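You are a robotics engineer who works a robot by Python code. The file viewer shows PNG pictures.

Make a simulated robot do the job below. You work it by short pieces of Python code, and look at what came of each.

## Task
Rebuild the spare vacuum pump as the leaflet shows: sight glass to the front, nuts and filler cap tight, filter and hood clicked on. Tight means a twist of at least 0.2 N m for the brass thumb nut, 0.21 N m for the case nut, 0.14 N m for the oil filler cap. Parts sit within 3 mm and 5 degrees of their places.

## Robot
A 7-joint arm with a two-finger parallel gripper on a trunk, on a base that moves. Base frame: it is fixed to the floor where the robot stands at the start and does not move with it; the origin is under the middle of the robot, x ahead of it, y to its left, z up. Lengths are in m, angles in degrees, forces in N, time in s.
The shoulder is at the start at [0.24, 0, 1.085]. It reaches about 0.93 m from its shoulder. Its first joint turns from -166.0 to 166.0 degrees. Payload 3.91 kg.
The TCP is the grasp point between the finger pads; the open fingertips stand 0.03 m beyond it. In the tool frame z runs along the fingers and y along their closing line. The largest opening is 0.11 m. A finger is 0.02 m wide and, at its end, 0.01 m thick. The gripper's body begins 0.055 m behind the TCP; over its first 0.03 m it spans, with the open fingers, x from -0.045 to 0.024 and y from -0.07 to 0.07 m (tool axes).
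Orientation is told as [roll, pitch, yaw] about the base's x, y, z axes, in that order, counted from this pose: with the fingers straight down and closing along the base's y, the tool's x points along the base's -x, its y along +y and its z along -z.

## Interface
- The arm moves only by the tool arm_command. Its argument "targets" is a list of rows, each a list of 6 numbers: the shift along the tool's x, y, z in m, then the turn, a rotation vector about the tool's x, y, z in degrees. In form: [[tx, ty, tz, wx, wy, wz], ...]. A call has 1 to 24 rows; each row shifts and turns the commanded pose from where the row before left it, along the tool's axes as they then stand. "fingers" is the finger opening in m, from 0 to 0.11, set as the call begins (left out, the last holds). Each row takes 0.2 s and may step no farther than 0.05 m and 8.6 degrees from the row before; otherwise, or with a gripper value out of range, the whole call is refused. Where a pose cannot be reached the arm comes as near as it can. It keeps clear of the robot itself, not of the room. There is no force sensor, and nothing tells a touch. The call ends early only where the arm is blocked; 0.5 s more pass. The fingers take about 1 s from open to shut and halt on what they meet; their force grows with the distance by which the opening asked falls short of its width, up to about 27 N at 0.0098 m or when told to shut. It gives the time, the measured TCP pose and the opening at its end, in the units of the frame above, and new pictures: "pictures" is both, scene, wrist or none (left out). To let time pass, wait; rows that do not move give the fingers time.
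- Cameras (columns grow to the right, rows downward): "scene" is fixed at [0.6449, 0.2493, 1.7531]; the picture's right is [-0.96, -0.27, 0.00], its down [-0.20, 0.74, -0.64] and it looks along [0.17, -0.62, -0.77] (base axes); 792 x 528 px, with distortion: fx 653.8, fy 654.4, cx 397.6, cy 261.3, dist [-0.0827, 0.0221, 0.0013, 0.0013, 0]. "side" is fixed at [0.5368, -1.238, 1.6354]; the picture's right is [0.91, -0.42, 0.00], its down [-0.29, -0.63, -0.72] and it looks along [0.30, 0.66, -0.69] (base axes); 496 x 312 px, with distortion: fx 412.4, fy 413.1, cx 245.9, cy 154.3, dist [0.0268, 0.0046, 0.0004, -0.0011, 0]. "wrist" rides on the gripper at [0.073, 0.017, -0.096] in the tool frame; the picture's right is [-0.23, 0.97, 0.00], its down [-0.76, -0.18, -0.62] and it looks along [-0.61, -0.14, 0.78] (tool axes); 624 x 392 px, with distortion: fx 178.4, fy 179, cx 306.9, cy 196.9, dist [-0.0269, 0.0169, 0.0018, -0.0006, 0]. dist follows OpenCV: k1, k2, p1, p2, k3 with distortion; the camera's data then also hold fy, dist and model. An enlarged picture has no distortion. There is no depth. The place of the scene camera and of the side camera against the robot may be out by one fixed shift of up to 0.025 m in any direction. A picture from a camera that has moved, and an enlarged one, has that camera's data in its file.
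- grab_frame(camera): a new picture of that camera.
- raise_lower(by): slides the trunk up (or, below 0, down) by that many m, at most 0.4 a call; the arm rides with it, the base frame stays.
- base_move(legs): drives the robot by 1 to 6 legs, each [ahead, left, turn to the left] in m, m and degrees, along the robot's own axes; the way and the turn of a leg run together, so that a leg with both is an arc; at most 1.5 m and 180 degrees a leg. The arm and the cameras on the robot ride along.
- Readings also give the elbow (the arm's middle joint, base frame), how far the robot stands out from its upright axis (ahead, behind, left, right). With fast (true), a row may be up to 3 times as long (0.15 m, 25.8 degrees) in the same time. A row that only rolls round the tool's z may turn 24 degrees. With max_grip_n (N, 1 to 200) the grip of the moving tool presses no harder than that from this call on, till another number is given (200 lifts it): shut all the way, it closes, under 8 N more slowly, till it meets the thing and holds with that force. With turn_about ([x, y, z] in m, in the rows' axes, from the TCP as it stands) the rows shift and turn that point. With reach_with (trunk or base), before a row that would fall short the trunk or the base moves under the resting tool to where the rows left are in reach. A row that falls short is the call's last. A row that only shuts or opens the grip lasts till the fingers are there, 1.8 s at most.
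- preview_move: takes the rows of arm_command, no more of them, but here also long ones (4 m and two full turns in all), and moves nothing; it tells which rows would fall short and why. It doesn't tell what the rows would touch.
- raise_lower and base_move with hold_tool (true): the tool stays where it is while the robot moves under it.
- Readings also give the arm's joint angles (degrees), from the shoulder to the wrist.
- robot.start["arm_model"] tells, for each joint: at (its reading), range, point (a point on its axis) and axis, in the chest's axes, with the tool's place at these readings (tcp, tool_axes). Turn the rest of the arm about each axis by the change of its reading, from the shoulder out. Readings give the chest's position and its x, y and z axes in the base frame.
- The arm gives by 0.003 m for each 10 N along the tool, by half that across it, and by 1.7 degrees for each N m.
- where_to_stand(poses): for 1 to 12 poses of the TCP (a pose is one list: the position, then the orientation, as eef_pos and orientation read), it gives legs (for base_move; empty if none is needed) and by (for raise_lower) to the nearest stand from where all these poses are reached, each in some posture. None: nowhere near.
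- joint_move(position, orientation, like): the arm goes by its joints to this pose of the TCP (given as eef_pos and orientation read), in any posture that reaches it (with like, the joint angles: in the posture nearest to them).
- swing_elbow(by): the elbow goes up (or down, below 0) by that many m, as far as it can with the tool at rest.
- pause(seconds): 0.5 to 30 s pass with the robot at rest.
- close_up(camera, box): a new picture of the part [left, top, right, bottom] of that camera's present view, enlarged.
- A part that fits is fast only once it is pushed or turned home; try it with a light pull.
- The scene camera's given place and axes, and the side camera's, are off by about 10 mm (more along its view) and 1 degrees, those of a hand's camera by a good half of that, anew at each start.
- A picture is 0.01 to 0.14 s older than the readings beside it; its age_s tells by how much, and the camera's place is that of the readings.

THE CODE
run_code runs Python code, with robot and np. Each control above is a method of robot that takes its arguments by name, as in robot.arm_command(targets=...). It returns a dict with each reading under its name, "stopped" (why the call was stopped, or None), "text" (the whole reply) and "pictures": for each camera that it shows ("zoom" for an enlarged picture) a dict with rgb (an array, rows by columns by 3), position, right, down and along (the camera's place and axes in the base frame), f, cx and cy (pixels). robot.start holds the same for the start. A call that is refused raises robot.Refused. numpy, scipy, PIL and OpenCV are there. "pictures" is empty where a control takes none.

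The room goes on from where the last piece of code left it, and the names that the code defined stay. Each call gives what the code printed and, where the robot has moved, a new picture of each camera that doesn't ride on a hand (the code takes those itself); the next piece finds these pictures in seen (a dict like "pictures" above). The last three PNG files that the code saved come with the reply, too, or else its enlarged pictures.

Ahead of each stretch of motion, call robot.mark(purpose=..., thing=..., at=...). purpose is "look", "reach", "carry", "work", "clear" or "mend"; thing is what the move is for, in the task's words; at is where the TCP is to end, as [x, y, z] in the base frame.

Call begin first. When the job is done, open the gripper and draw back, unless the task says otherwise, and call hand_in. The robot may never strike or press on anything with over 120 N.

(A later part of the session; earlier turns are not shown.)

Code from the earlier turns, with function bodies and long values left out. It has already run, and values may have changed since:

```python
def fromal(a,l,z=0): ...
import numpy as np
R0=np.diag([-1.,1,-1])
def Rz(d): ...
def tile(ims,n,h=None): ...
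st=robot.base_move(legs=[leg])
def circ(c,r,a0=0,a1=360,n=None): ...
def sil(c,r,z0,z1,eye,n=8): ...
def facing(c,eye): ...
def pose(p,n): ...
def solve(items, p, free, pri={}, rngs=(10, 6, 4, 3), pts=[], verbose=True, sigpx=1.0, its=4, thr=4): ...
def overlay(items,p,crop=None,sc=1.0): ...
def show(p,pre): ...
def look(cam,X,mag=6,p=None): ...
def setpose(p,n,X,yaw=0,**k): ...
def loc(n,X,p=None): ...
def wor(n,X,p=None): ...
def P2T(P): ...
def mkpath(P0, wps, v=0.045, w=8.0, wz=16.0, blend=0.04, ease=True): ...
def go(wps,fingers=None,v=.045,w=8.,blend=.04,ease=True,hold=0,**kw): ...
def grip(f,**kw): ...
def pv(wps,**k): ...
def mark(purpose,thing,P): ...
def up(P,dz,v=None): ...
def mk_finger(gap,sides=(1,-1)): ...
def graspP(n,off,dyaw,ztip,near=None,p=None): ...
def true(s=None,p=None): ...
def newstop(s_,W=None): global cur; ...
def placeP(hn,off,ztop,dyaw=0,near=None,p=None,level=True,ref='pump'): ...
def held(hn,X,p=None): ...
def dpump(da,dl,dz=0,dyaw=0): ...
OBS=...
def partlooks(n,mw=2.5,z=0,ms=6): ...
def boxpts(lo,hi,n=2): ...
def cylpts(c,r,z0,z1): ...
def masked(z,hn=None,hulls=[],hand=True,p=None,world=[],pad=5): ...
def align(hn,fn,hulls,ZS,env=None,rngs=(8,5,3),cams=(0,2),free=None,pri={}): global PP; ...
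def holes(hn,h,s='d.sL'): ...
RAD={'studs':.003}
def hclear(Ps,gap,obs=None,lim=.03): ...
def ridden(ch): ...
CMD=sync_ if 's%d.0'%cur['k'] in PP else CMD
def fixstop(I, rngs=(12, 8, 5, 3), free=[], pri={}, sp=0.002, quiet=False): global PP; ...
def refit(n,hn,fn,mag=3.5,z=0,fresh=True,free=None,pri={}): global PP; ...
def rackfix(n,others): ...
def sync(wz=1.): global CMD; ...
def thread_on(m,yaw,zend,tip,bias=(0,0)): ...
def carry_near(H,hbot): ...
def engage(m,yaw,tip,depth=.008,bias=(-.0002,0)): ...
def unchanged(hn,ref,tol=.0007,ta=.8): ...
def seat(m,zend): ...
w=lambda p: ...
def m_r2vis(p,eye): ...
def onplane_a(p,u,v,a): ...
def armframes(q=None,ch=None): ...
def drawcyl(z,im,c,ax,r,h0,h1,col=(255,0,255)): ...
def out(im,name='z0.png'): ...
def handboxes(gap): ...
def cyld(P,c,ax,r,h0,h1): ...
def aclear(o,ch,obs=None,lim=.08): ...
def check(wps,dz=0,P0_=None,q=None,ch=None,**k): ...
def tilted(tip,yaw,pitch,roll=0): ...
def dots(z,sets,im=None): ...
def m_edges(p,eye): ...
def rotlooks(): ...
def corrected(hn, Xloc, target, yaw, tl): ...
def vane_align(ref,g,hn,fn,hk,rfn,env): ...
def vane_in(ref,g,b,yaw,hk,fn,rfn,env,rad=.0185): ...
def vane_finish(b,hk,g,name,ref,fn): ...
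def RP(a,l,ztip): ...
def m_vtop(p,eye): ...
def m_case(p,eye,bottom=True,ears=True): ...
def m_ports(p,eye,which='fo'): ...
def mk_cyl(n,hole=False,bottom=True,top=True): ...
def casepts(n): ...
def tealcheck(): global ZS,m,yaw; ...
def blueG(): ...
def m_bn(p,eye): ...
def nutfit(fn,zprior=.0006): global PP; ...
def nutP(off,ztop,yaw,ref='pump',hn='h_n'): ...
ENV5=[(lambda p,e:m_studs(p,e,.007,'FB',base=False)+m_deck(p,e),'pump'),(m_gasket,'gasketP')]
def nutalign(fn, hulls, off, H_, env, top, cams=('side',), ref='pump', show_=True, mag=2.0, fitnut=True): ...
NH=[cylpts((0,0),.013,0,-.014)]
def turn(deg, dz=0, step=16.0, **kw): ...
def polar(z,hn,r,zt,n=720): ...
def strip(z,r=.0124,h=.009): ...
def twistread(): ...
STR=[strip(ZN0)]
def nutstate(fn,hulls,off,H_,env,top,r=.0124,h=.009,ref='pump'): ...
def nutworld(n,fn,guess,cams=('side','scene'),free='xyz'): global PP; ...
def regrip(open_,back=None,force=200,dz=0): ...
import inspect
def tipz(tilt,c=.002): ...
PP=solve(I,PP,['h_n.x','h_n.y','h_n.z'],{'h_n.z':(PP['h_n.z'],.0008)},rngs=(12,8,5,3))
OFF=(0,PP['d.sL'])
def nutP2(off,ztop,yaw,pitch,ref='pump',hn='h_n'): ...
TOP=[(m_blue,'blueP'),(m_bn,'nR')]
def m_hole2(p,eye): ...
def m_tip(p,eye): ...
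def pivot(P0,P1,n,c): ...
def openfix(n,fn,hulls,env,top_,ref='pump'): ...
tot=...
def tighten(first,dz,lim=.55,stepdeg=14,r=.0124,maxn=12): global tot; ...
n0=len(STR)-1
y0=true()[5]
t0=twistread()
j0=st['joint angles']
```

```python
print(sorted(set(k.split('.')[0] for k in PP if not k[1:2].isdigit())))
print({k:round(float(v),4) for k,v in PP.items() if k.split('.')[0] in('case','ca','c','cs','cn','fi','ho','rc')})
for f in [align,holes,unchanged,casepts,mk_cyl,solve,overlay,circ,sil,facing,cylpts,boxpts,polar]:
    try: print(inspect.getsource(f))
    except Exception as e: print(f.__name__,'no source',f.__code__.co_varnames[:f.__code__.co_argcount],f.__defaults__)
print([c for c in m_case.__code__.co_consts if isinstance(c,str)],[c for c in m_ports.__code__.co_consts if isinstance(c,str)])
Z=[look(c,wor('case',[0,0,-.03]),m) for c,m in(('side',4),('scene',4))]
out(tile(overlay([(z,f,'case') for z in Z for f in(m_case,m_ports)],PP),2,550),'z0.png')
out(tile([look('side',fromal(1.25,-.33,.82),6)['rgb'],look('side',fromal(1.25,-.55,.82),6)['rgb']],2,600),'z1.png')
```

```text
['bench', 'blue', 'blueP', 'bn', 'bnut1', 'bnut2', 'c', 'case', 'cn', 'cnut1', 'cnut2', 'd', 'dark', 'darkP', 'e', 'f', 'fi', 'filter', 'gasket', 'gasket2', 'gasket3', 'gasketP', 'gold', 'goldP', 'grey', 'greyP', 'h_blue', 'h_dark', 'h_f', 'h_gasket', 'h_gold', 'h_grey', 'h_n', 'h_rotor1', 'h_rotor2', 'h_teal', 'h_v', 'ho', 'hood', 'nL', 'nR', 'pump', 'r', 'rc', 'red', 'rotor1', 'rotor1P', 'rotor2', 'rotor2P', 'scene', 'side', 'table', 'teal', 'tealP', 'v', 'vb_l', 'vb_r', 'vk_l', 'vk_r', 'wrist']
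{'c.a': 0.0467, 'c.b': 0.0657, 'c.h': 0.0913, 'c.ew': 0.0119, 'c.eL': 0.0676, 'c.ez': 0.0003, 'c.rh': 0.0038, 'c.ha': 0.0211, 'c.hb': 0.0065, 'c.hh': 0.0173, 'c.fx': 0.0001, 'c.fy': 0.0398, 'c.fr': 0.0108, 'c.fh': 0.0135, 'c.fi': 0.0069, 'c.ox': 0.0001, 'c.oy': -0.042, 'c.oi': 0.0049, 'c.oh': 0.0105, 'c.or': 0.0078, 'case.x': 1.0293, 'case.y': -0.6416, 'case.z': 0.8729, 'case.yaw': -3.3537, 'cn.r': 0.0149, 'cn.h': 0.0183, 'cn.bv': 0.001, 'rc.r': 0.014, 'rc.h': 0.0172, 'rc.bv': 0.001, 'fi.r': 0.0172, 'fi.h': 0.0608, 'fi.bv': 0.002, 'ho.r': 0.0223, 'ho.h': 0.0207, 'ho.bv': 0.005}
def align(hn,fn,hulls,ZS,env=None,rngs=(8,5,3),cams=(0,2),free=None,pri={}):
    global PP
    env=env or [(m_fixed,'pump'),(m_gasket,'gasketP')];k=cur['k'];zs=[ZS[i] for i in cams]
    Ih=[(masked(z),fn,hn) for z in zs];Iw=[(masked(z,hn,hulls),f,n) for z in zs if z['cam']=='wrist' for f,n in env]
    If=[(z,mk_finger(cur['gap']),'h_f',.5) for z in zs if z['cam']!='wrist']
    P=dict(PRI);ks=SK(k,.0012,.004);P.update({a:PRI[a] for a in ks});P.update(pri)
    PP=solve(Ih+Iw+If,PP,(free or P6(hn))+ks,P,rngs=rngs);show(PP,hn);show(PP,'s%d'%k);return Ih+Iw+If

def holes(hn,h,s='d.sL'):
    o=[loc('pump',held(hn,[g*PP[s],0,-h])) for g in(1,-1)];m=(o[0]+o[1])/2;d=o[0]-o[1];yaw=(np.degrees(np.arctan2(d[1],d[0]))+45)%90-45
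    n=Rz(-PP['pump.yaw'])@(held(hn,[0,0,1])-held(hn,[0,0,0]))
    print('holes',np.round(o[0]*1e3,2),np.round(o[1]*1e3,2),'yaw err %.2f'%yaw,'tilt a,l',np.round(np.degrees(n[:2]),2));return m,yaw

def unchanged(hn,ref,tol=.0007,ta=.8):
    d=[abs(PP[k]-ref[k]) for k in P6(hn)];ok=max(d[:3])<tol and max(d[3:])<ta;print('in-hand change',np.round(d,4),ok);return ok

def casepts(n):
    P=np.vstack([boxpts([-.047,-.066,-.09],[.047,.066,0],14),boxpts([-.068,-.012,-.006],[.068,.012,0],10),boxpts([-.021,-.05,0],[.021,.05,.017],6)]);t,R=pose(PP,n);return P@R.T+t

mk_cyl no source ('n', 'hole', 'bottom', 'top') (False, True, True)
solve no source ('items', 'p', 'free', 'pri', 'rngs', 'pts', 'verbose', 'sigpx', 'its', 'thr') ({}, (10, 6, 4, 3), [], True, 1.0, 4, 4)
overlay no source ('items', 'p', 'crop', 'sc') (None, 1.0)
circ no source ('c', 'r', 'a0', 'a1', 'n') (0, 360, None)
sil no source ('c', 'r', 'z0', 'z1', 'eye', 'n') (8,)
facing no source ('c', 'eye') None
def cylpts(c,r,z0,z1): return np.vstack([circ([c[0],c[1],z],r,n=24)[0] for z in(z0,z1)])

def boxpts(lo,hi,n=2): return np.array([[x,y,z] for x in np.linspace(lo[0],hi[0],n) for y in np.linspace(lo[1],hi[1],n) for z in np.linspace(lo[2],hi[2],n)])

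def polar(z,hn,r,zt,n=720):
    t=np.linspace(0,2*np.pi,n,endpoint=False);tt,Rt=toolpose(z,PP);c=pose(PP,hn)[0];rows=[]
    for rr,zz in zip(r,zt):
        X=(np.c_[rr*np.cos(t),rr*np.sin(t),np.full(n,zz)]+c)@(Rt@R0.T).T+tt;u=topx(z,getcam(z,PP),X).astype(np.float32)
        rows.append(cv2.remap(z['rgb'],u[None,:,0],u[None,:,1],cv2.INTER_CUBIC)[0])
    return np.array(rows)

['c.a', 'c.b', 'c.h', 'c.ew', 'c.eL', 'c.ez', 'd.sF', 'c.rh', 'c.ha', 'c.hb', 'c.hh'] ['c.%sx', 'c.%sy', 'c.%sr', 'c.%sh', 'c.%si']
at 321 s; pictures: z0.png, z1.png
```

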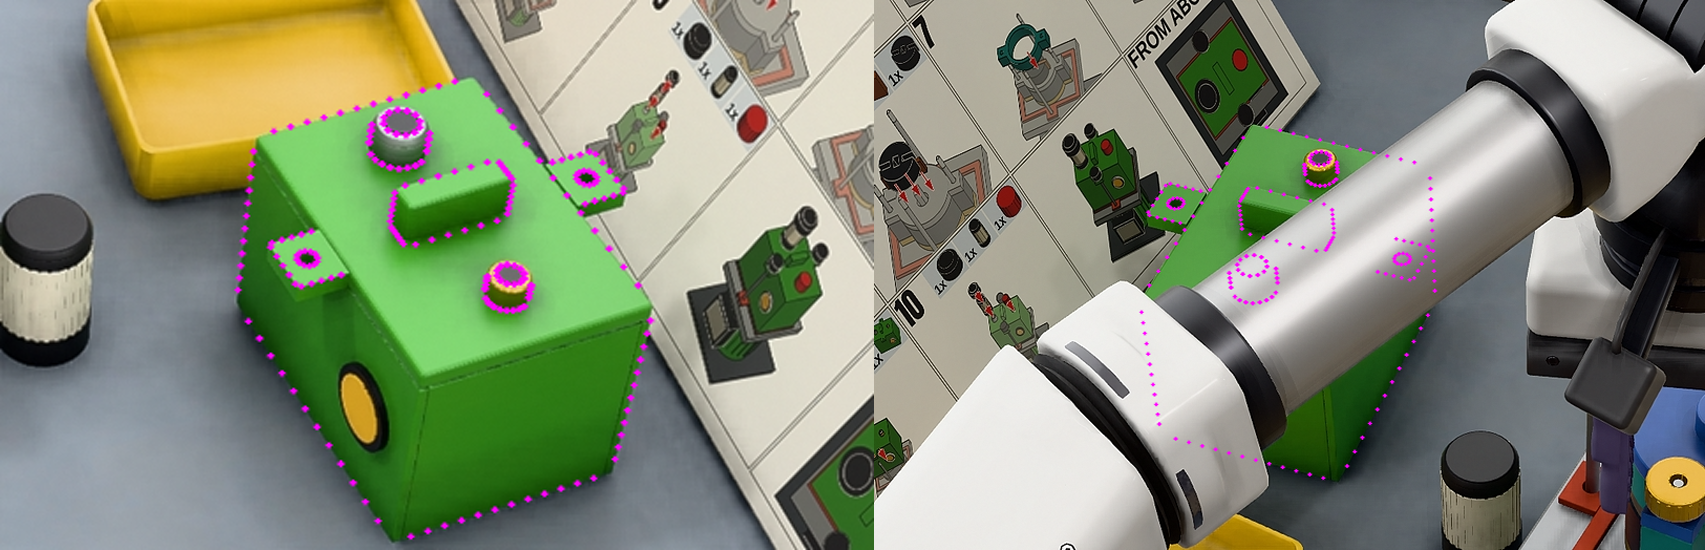

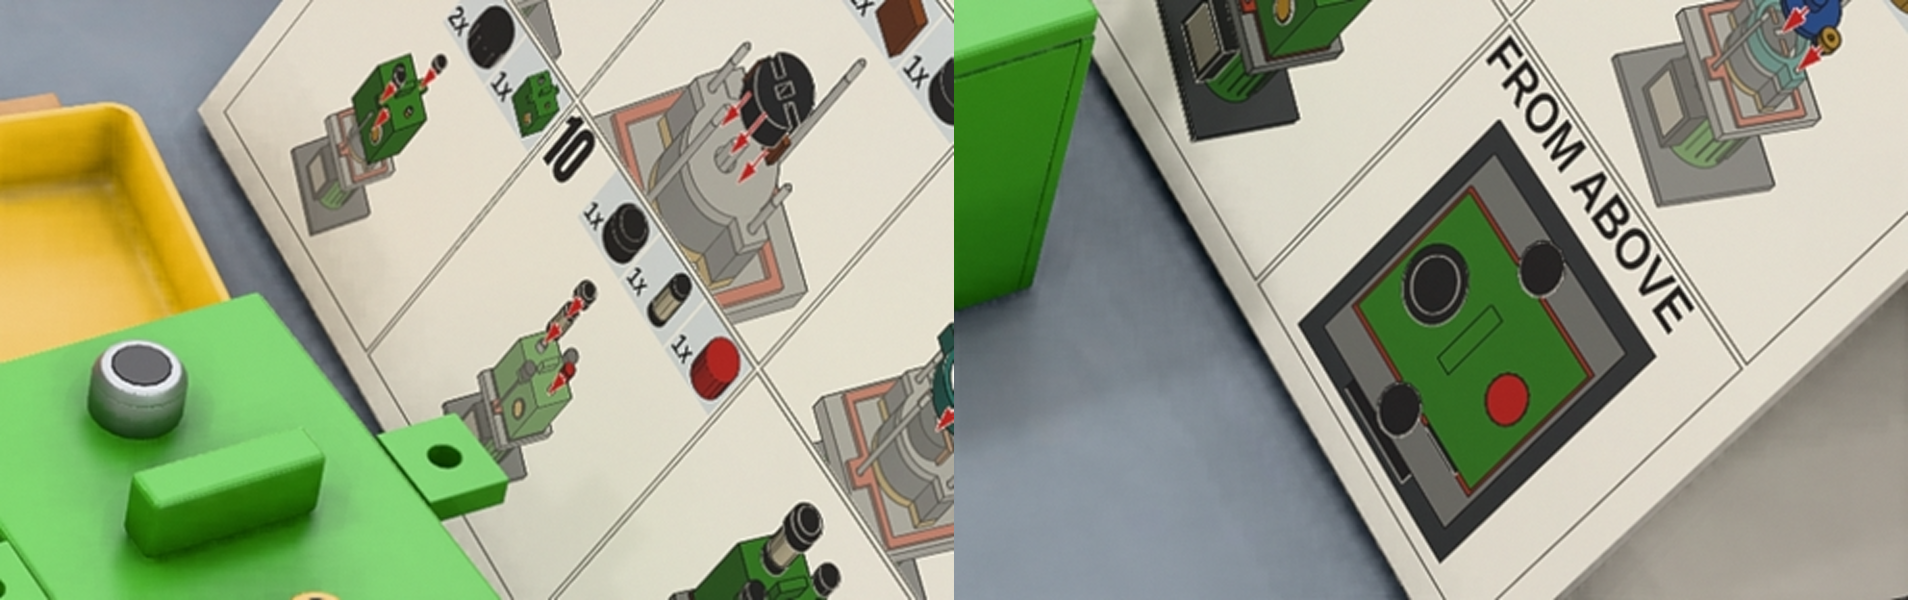

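```python
G=graspP('case',(0,0),0,PP['case.z']+.003)
a=CMD.copy();a[2]=1.065;m=CMD*.55+G*.45;m[2]=1.06;b_=G.copy();b_[2]=G[2]+.075
wps=[a,m,b_,up(G,.04),up(G,.02,.02)]
check(wps,blend=.025);hclear(mkpath(CMD,wps,v=.008,blend=.025),.036)
mark('reach','case',G)
go(wps,blend=.025);assert not st['stopped']
ZP=partlooks('case',2.0,-.01,4.5)
out(tile(overlay([(z,f,'case') for z in ZP for f in(m_case,m_ports)]+[(z,mk_finger(cur['gap']),'h_f') for z in ZP],PP),3,420))
```

```text
arm {}
  err 0.0000 qmin [-30.  88.  70.  77.  73.  88. 100.] qmax [ -4.  96.  92. 141.  91. 101. 139.] end [ -4.  88.  92.  77.  91.  88. 100.]
hand clearance {'studs': (0.0141, 'tip+1'), 'case': (0.0066, 'tip+1')}
t=324.3 stopped: None | meas [ 1.0304 -0.6412  0.9248] [ 0.17 -0.15 -3.06] | meas-cmd mm [ 1.1  0.4 -1. ] [ 0.17 -0.15  0.29] | gap 0.036 | q [-3.8, 90.1, 94.8, 77.1, 89.0, 85.5, 99.3] | chest [0.5033, -0.195, 1.1606]
at 324 s; pictures: scene, side, z0.png
```

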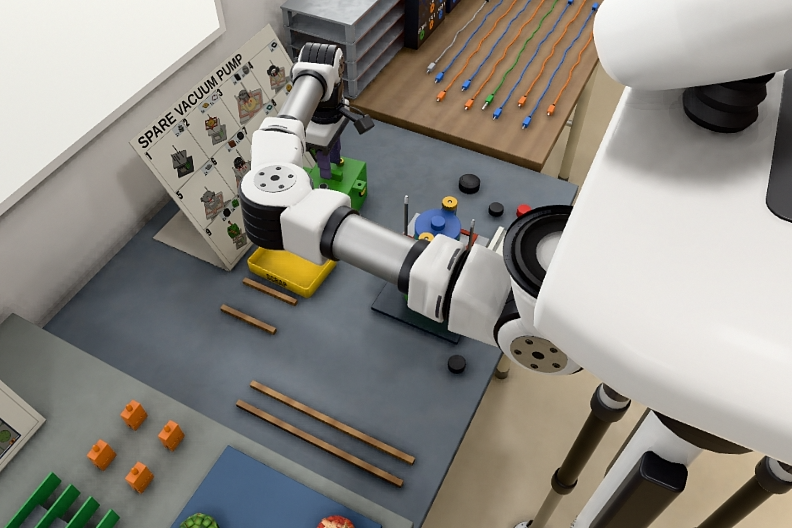

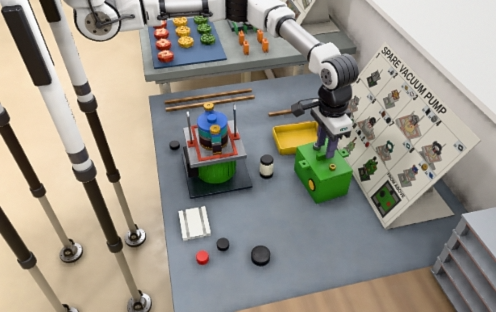

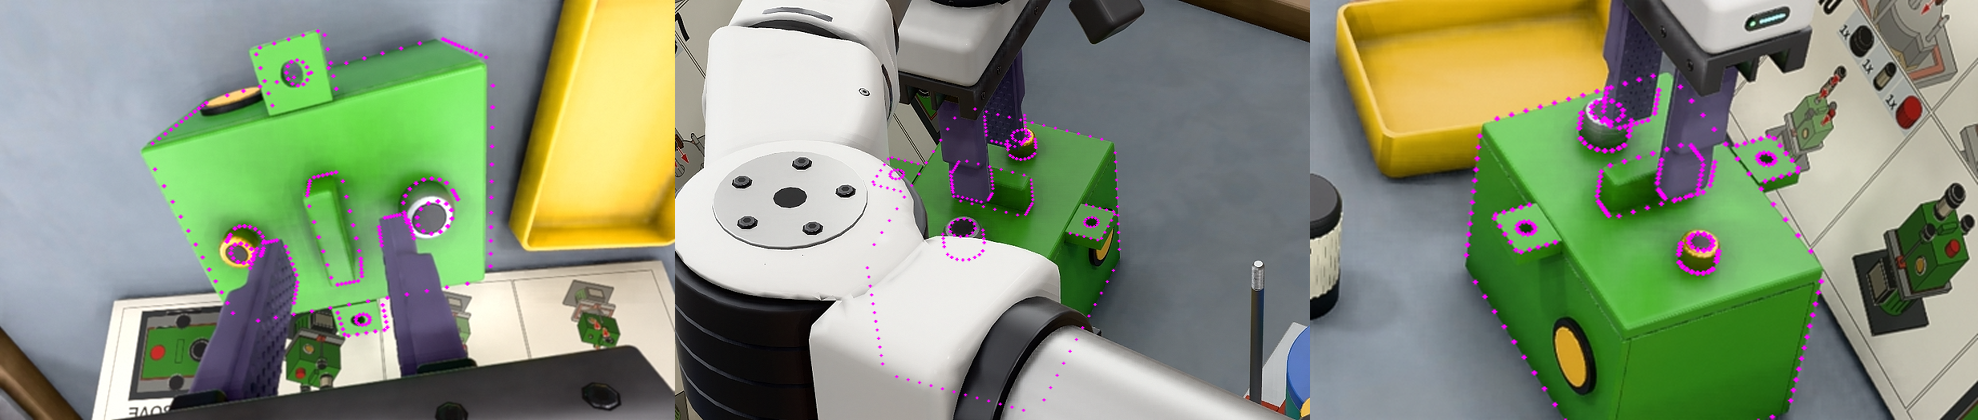

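```python
zw=masked(ZP[0]);zs=masked(ZP[2])
I=[(zw,m_case,'case'),(zw,m_ports,'case'),(ZP[2],mk_finger(cur['gap']),'h_f',.7),(zs,m_case,'case'),(zs,m_ports,'case')]
fixstop(I,free=['case.x','case.y','case.yaw'],pri={'case.x':(PP['case.x'],.0005),'case.y':(PP['case.y'],.0005)});show(PP,'case');print(np.round((true()-CMD)*[1e3,1e3,1e3,1,1,1],2))
p=solve(I,PP,['c.a','c.b','c.ew','c.eL','c.rh','c.ha','c.hb','c.hh','c.fx','c.fy','c.fr','c.fh','c.fi','c.ox','c.oy','c.oi','c.oh','c.or'],rngs=(5,3));print({k:round(float(v)*1e3,1) for k,v in p.items() if k.startswith('c.')})
out(tile(overlay([(ZP[0],m_case,'case'),(ZP[0],m_ports,'case')],p),1,900))
```

```text
fit 175:0.33 33:0.12 45:0.41 156:0.19 40:0.32 | pts 
case x=1.0293 y=-0.6416 z=0.8729 yaw=-3.34
[ 0.16  2.04 -0.1   0.19 -0.16  0.29]
fit 176:0.20 33:0.16 45:0.42 156:0.17 40:0.19 | pts 
{'c.a': 46.8, 'c.b': 65.5, 'c.h': 91.3, 'c.ew': 12.0, 'c.eL': 67.8, 'c.ez': 0.3, 'c.rh': 3.8, 'c.ha': 20.7, 'c.hb': 6.0, 'c.hh': 17.7, 'c.fx': 0.3, 'c.fy': 40.1, 'c.fr': 10.9, 'c.fh': 12.9, 'c.fi': 6.7, 'c.ox': 0.1, 'c.oy': -41.9, 'c.oi': 4.8, 'c.oh': 10.5, 'c.or': 7.8}
at 324 s; pictures: z0.png
```

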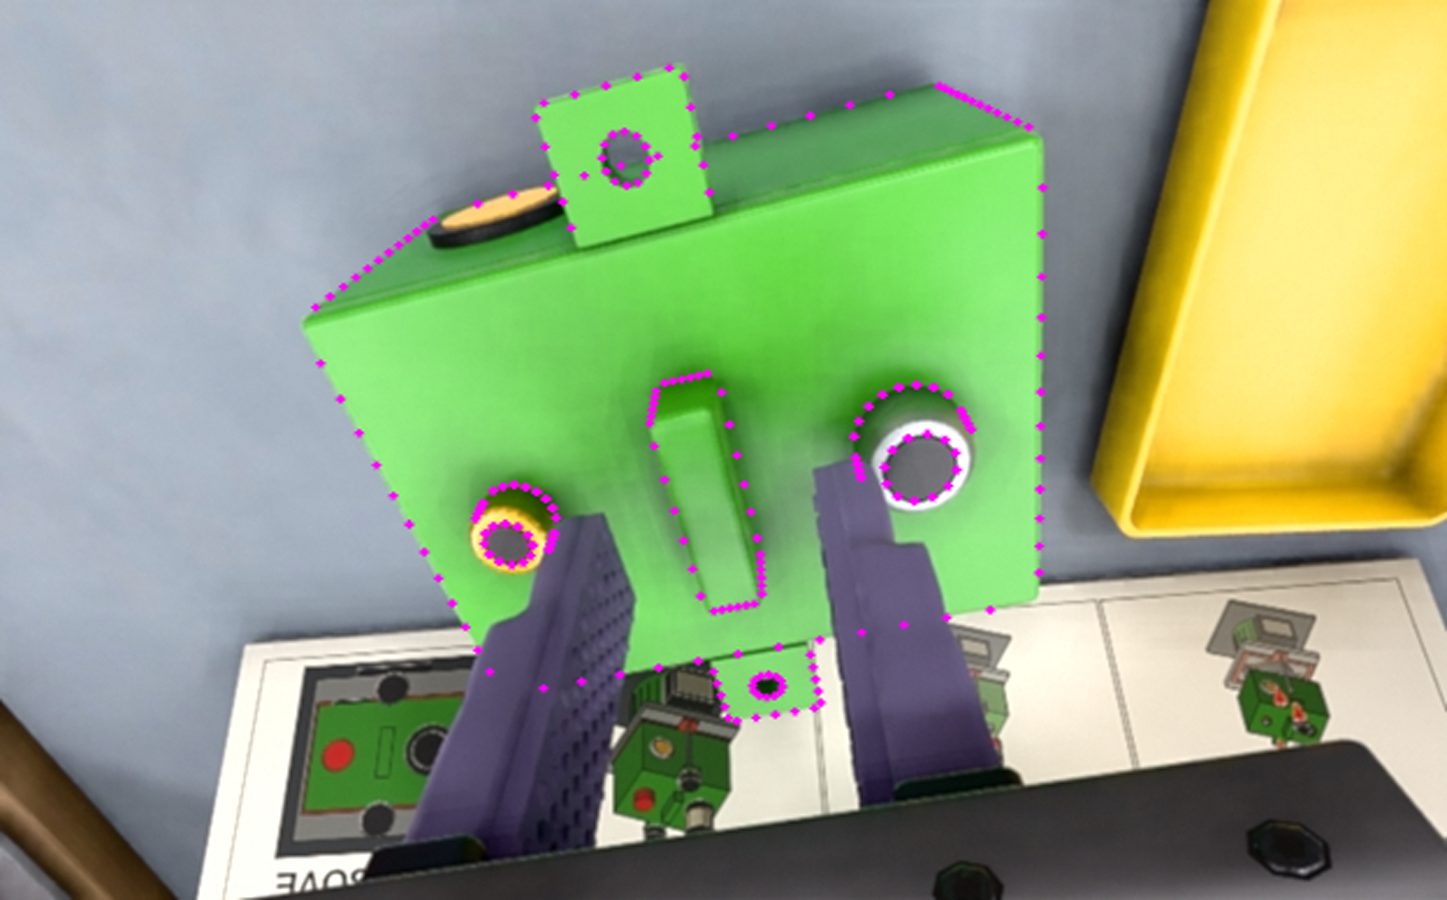

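```python
PP=p;sync()
G=graspP('case',(0,0),0,PP['case.z']+.003);G[3:]-=(true()-CMD)[3:]*.7
go([up(G,.016,.002),up(G,0,.008)],fingers=.026,blend=0,ease=False,quiet=True);grip(0,max_grip_n=200)
def m_cs(p,eye): return m_case(p,eye)+m_ports(p,eye)
I=refit('case','h_case',m_cs,mag=2.0,z=-.01);REF=dict(PP)
out(tile(overlay(I,PP),1,600))
```

```text
sync mm [ 0.2  2.  -0.1]
t=326.6 stopped: None | meas [ 1.0308 -0.6431  0.9049] [-0.01  0.33 -3.51] | meas-cmd mm [ 1.6 -1.5 -1. ] [0.13 0.22 0.03] | gap 0.0119 | q [-3.3, 88.5, 95.8, 75.9, 89.8, 84.1, 100.3] | chest [0.5033, -0.195, 1.1606]
fit 196:0.20 | pts 
h_case x=-0.0003 y=-0.0002 z=-0.0337 yaw=0.14 rx=0.07 ry=-0.29
at 327 s; pictures: scene, side, z0.png
```

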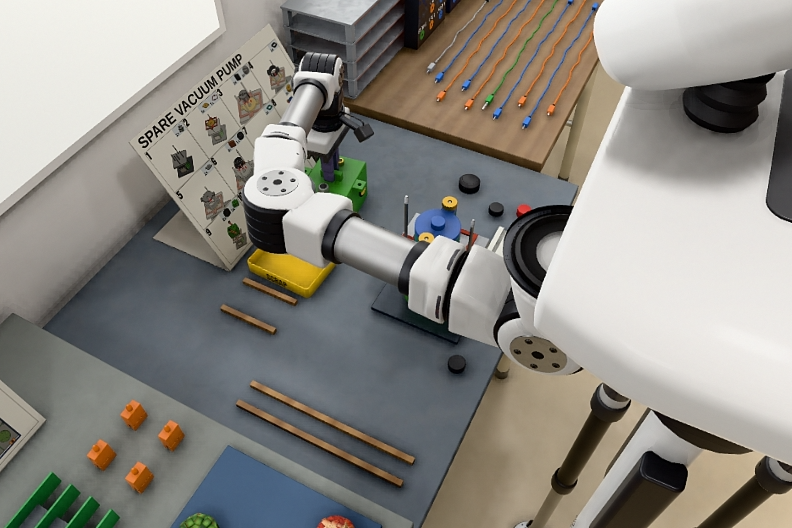

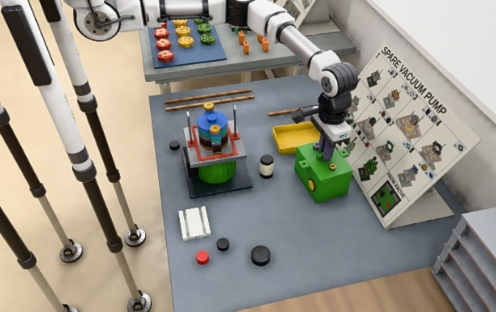

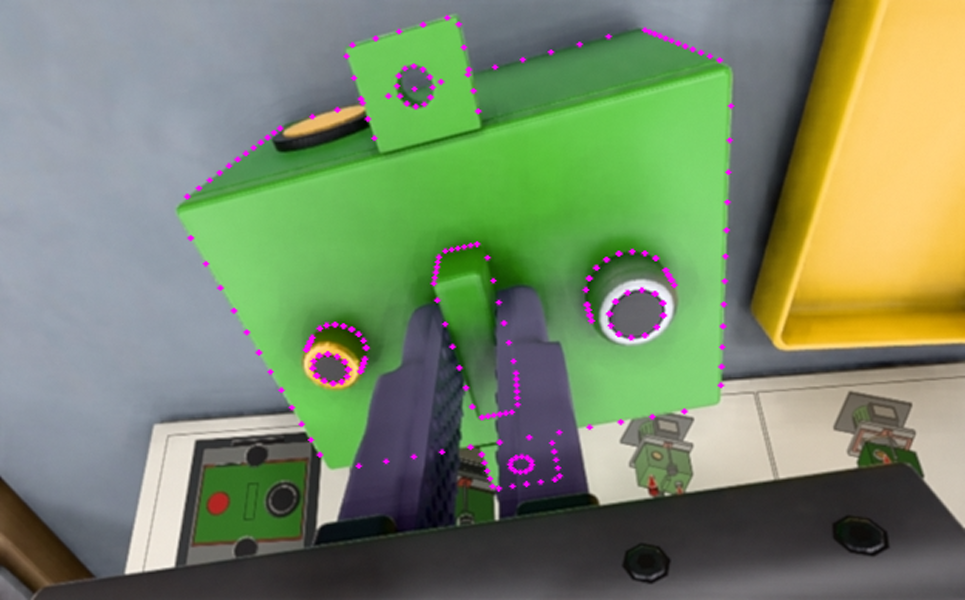

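```python
def pclear(Ps,hn,boxes,obs,lim=.05):
    res={};th,Rh_=pose(PP,hn)
    for P in Ps:
        t,R=P2T(P[:6]);Rh=R@R0.T
        for n in obs:
            Q=((OBS[n]-t)@Rh-th)@Rh_
            for b,(lo,hi) in boxes.items():
                d=np.linalg.norm(np.maximum(np.maximum(np.array(lo)-Q,Q-np.array(hi)),0),axis=1).min()-RAD.get(n,0)
                if d<res.get(n,(lim,))[0]: res[n]=(round(float(d),4),b)
    print('part clearance',res)
CB={'body':([-.047,-.066,-.0913],[.047,.066,0]),'ears':([-.068,-.012,-.009],[.068,.012,0]),'glass':([-.054,-.055,-.065],[-.047,-.02,-.03])}
CH=[boxpts(*CB[k]) for k in CB]+[boxpts([-.021,-.052,0],[.021,.052,.018])]
OBS.pop('case',None)
H=placeP('h_case',(0,0),.088+.0913);print(np.round(H,4))
yy=lambda s:CMD[5]+(H[5]-CMD[5])*s
wps=[up(CMD,.012,.006),up(CMD,.07,.025),np.r_[fromal(1.105,-.425,1.09),0,0,yy(.2),.04],np.r_[fromal(1.0,-.385,1.165),0,0,yy(.6),.04],np.r_[H[:2],1.165,H[3:],.03],up(H,.02,.015),up(H,0,.007)]
Ps=mkpath(CMD,[w[:6] for w in wps],v=.005,blend=.035);check(wps,blend=.035);hclear(Ps,.012);pclear(Ps,'h_case',CB,['leaf','filter','deck']);pclear(Ps[:-14],'h_case',CB,['studs']);pclear(Ps,'h_case',CB,['studs']);pv(wps,blend=.035)
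```

```text
[  0.7855  -0.4883   1.1106  -0.0716   0.2932 -11.1132]
arm {}
  err 0.0000 qmin [-24.  89.  64.  77.  59.  84.  70.] qmax [ -4. 109.  96. 130.  90. 101. 100.] end [-24. 106.  69. 130.  64.  94.  70.]
hand clearance {}
part clearance {'leaf': (0.0426, 'body')}
part clearance {'studs': (0.0301, 'body')}
part clearance {'studs': (0.0035, 'body')}
21 rows; every row is in reach
at 327 s; pictures: scene, side
```

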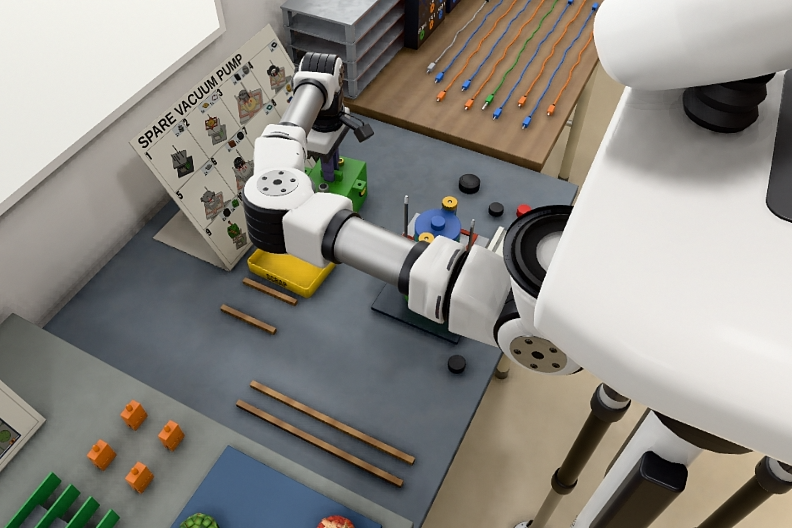

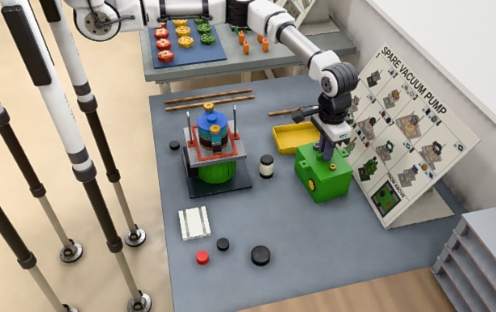

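```python
H=placeP('h_case',(0,0),.115+.0913)
wps=[up(CMD,.012,.006),up(CMD,.07,.025),np.r_[fromal(1.105,-.425,1.09),0,0,yy(.2),.04],np.r_[fromal(1.0,-.385,1.17),0,0,yy(.6),.04],np.r_[H[:2],1.168,H[3:],.03],up(H,0,.008)]
Ps=mkpath(CMD,[w[:6] for w in wps],v=.005,blend=.025);pclear(Ps,'h_case',CB,['studs'])
mark('carry','case',placeP('h_case',(0,0),.0962))
go(wps,blend=.025);assert not st['stopped']
X=held('h_case',[0,0,-.07]);ZS=[look('wrist',held('h_case',[-.03,0,-.06]),1.9),look('scene',X+[0,0,-.03],3.2),look('side',X+[0,0,-.03],2.6)]
out(tile(overlay([(z,m_cs,'h_case') for z in ZS]+[(z,f,n) for z in ZS[:1] for f,n in ENV5],PP),3,420))
```

```text
part clearance {'studs': (0.0093, 'body')}
t=331.0 stopped: None | meas [ 0.7858 -0.4914  1.1365] [ -0.05   0.28 -10.83] | meas-cmd mm [ 0.3 -3.1 -1.1] [ 0.02 -0.01  0.28] | gap 0.0119 | q [-23.6, 108.0, 66.4, 127.8, 61.1, 96.3, 70.7] | chest [0.5035, -0.1952, 1.1606]
at 331 s; pictures: scene, side, z0.png
```

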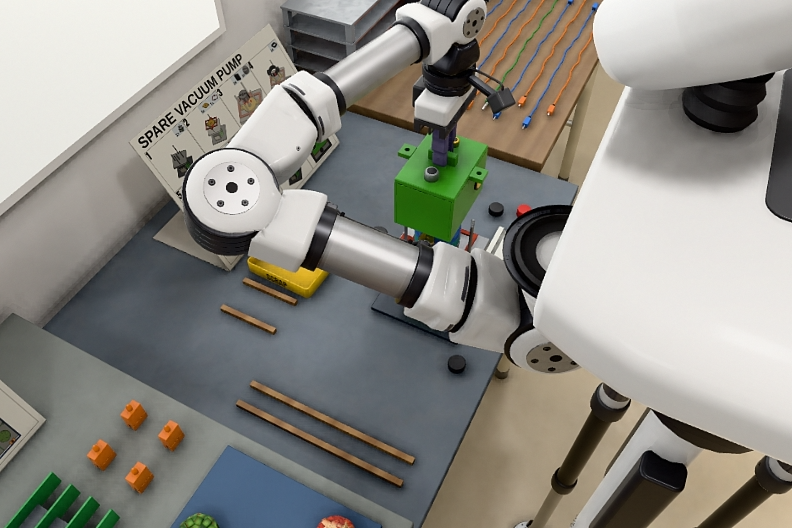

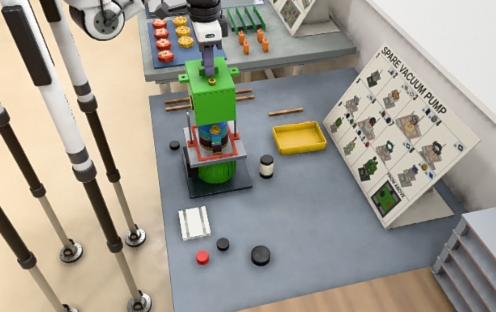

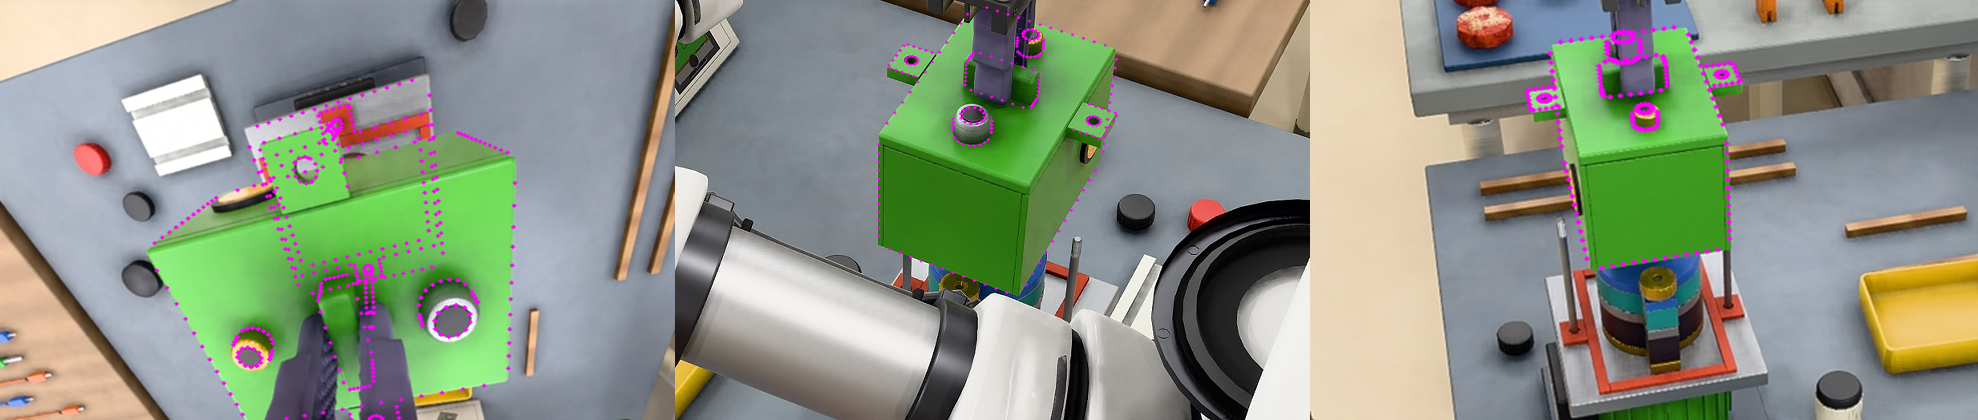

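```python
def casealign(cams=(0,1,2),showit=False):
    X=held('h_case',[0,0,-.04]);ZS=[look('wrist',held('h_case',[-.03,0,-.04]),1.9),look('scene',X,4.2),look('side',X,3.6)]
    align('h_case',m_cs,CH,ZS,env=ENV5,cams=cams)
    m,yaw=holes('h_case',0,'d.sF');bt=loc('pump',held('h_case',[0,0,-PP['c.h']]));print('bottom centre',np.round(bt*1e3,2),'true-cmd',np.round((true()-CMD)*[1e3,1e3,1e3,1,1,1],2))
    n=Rz(-PP['pump.yaw'])@(held('h_case',[0,0,1])-held('h_case',[0,0,0]))
    if showit: out(tile(overlay([(z,m_cs,'h_case') for z in ZS]+[(z,f,n_) for z in ZS for f,n_ in ENV5],PP),3,420))
    return m,yaw,np.degrees(n[:2])
m,yaw,tl=casealign(showit=True);unchanged('h_case',REF)
```

```text
fit 196:0.20 189:0.37 198:0.25 19:0.73 22:0.21 30:0.32 32:0.38 | pts 
h_case x=-0.0003 y=-0.0003 z=-0.0338 yaw=0.14 rx=0.17 ry=-0.36
s175 0=0.0006 1=-0.0010 2=-0.0006 3=0.0009 4=-0.0003 5=0.0028
holes [ 58.56  -0.77 205.64] [-57.1   -1.08 205.5 ] yaw err 0.16 tilt a,l [-0.07 -0.15]
bottom centre [  0.84  -0.68 114.31] true-cmd [ 0.57 -0.99 -0.62  0.05 -0.01  0.16]
in-hand change [0.     0.0001 0.0001 0.0054 0.1014 0.0618] True
at 331 s; pictures: z0.png
```

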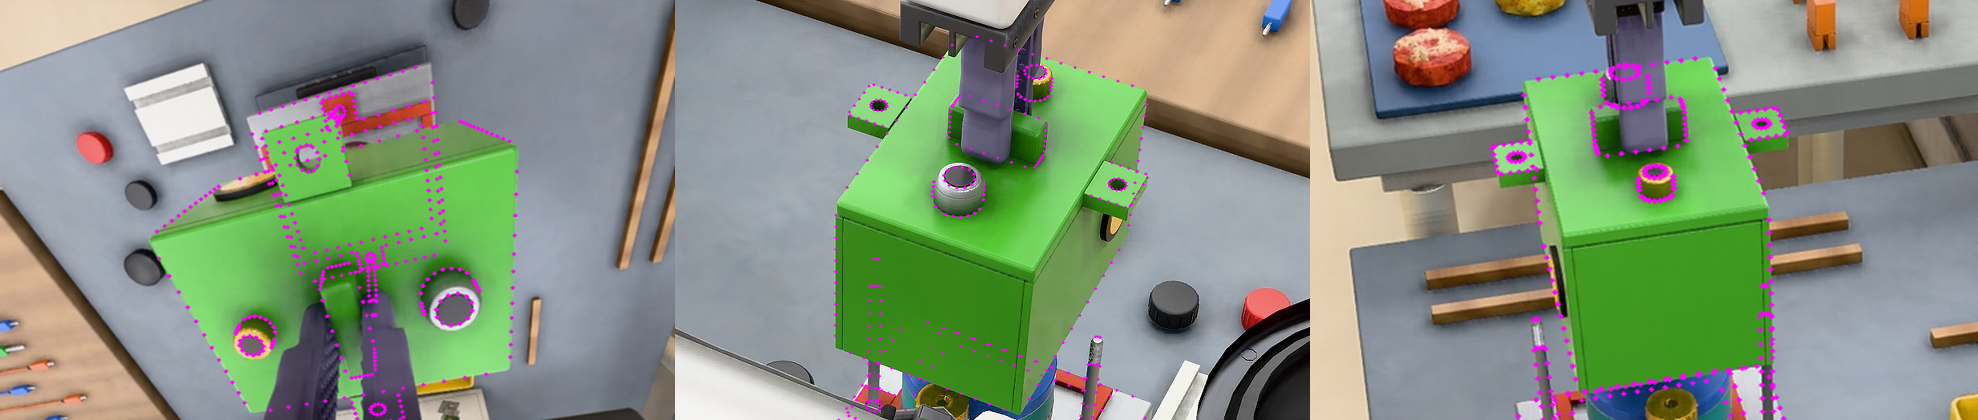

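```python
sync();H=CMD+dpump(-m[0],-m[1],0,-yaw*.8)
go([up(H,-.004,.004),up(H,-.026,.012),up(H,-.05,.009),up(H,-(m[2]-.1225)+.006,.014),up(H,-(m[2]-.1225),.005)],blend=0,ease=False)
m,yaw,tl=casealign();unchanged('h_case',REF)
def m_tips(p,eye): return [circ([g*p['d.sF'],0,.1092],.0021,n=10) for g in(1,-1)]
Z=[look('wrist',held('h_case',[-.058,0,0]),9),look('side',held('h_case',[0,0,-.01]),5.5),look('scene',held('h_case',[0,0,-.01]),6)]
out(tile(overlay([(z,m_cs,'h_case') for z in Z]+[(z,m_tips,'pump') for z in Z],PP),3,420))
```

```text
sync mm [ 0.6 -1.  -0.6]
t=333.2 stopped: None | meas [ 0.7859 -0.4903  1.0534] [ -0.13   0.33 -10.83] | meas-cmd mm [ 0.3 -2.1 -0.4] [-0.06  0.04  0.4 ] | gap 0.0119 | q [-23.5, 102.9, 77.4, 133.7, 71.8, 89.8, 68.8] | chest [0.5036, -0.1954, 1.1606]
fit 195:0.18 167:0.37 196:0.29 17:1.46 15:0.26 29:0.27 33:0.37 | pts 
h_case x=-0.0003 y=-0.0003 z=-0.0337 yaw=0.16 rx=0.13 ry=-0.33
s176 0=0.0004 1=-0.0009 2=0.0002 3=0.0005 4=-0.0003 5=0.0036
holes [ 58.41  -0.7  122.81] [-57.24  -0.9  122.71] yaw err 0.10 tilt a,l [-0.05 -0.09]
bottom centre [ 0.67 -0.65 31.5 ] true-cmd [ 0.42 -0.91  0.23  0.03 -0.01  0.21]
in-hand change [0.     0.0001 0.0001 0.0154 0.0608 0.0389] True
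at 333 s; pictures: scene, side, z0.png
```

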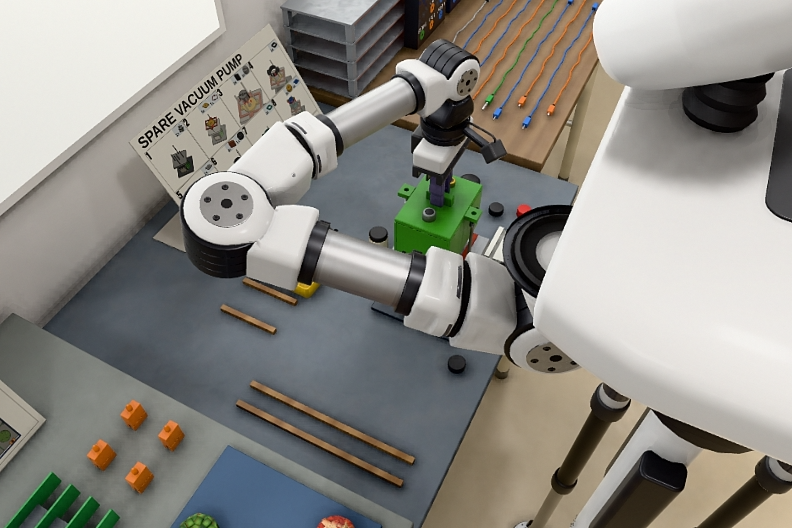

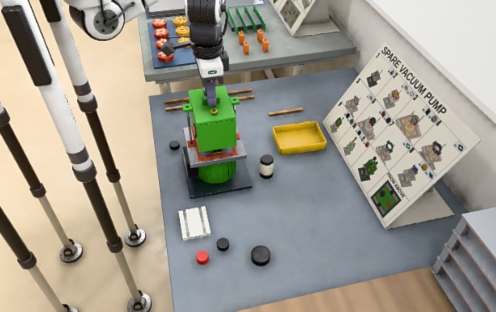

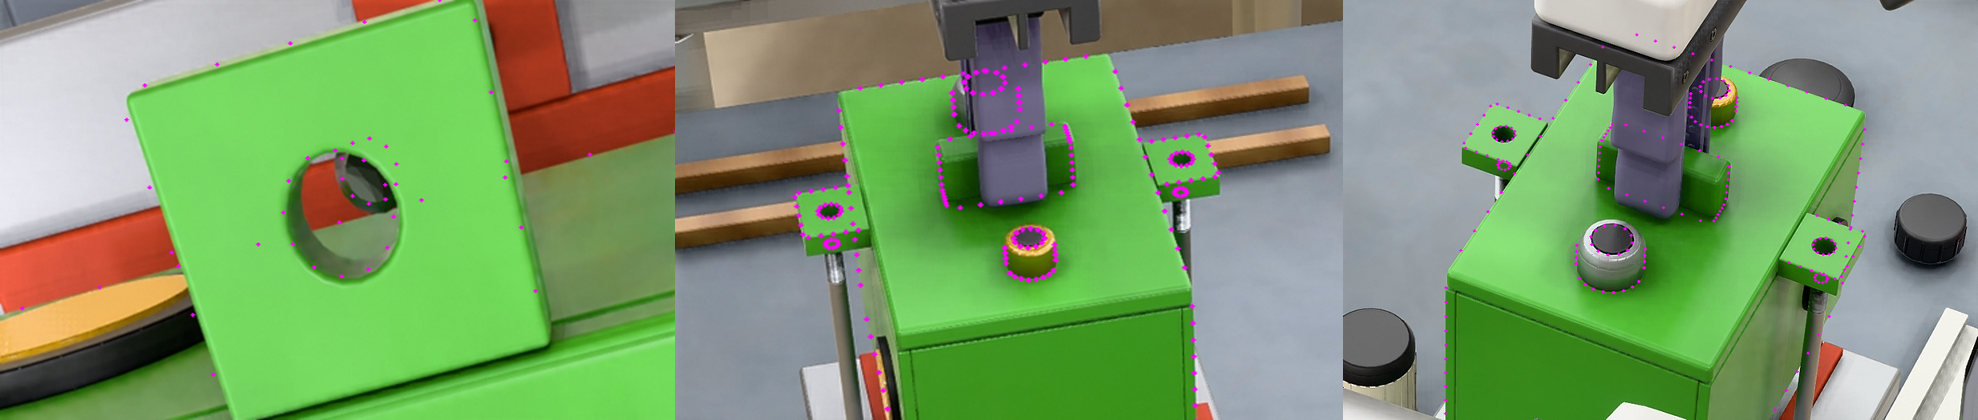

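```python
def m_tips(p,eye): return [circ([g*p['d.sF'],0,z],r,n=16) for g in(1,-1) for z,r in((.1092,.0021),(.1080,.003))]
def m_eh(p,eye): return [circ([g*p['d.sF'],0,z],.0038,n=16) for g in(1,-1) for z in(0,-.008)]
def m_stl(p,eye): return [c for g in(1,-1) for c in sil((g*p['d.sF'],0),.003,.06,.1,eye,8)]
Z=[look('wrist',held('h_case',[-.058,0,-.005]),22),look('side',held('h_case',[-.058,0,-.015]),16),look('side',held('h_case',[.058,0,-.015]),16),look('scene',held('h_case',[-.058,0,-.015]),16),look('scene',held('h_case',[.058,0,-.015]),16)]
out(tile(overlay([(z,m_eh,'h_case') for z in Z]+[(z,m_tips,'pump') for z in Z]+[(z,m_stl,'pump') for z in Z[1:]],PP),3,420))
```

```text
at 333 s; pictures: z0.png
```

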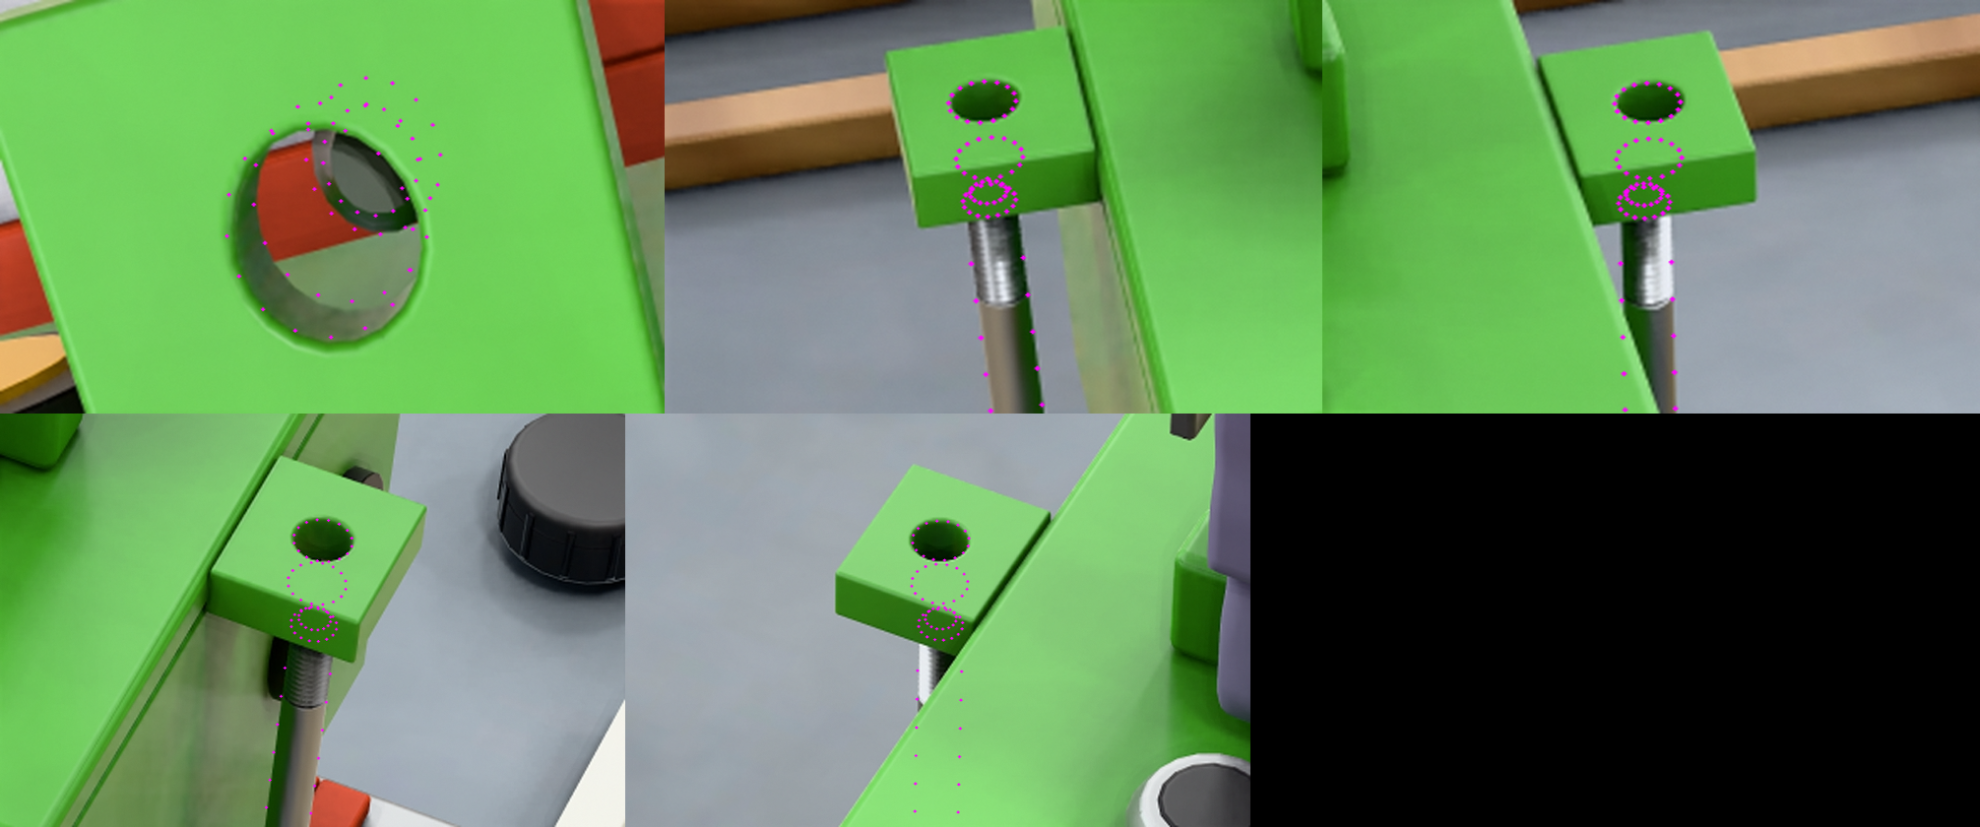

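```python
sync();H=CMD+dpump(-m[0]+.0001,-m[1],0,-yaw*.8)
go([up(H,-.002,.002),up(H,-.009,.003),up(H,-(m[2]-.1005),.005)],blend=0,ease=False)
m,yaw,tl=casealign();unchanged('h_case',REF)
Z=[look('wrist',held('h_case',[-.058,0,0]),9),look('side',held('h_case',[0,0,-.04]),3.6),look('scene',held('h_case',[0,0,-.01]),6)]
out(tile([z['rgb'] for z in Z],3,420))
```

```text
sync mm [ 0.4 -0.9  0.2]
t=335.1 stopped: None | meas [ 0.7847 -0.4894  1.0311] [ -0.07   0.33 -11.32] | meas-cmd mm [-1.  -1.2 -0.8] [ 0.    0.03 -0.  ] | gap 0.0119 | q [-23.4, 101.6, 80.6, 135.0, 75.0, 88.1, 68.5] | chest [0.5034, -0.1953, 1.1606]
fit 194:0.17 172:0.43 191:0.28 17:2.07 6:0.66 33:0.30 32:0.41 | pts 
h_case x=-0.0004 y=-0.0003 z=-0.0337 yaw=0.09 rx=0.13 ry=-0.37
s177 0=-0.0008 1=0.0006 2=0.0001 3=0.0013 4=-0.0001 5=0.0003
holes [ 57.     0.22 100.7 ] [-58.66   0.71 100.57] yaw err -0.24 tilt a,l [-0.07 -0.13]
bottom centre [-0.73  0.68  9.37] true-cmd [-0.77  0.6   0.08  0.08  0.01  0.01]
in-hand change [0.0001 0.0001 0.     0.0541 0.0599 0.0736] True
at 335 s; pictures: scene, side, z0.png
```

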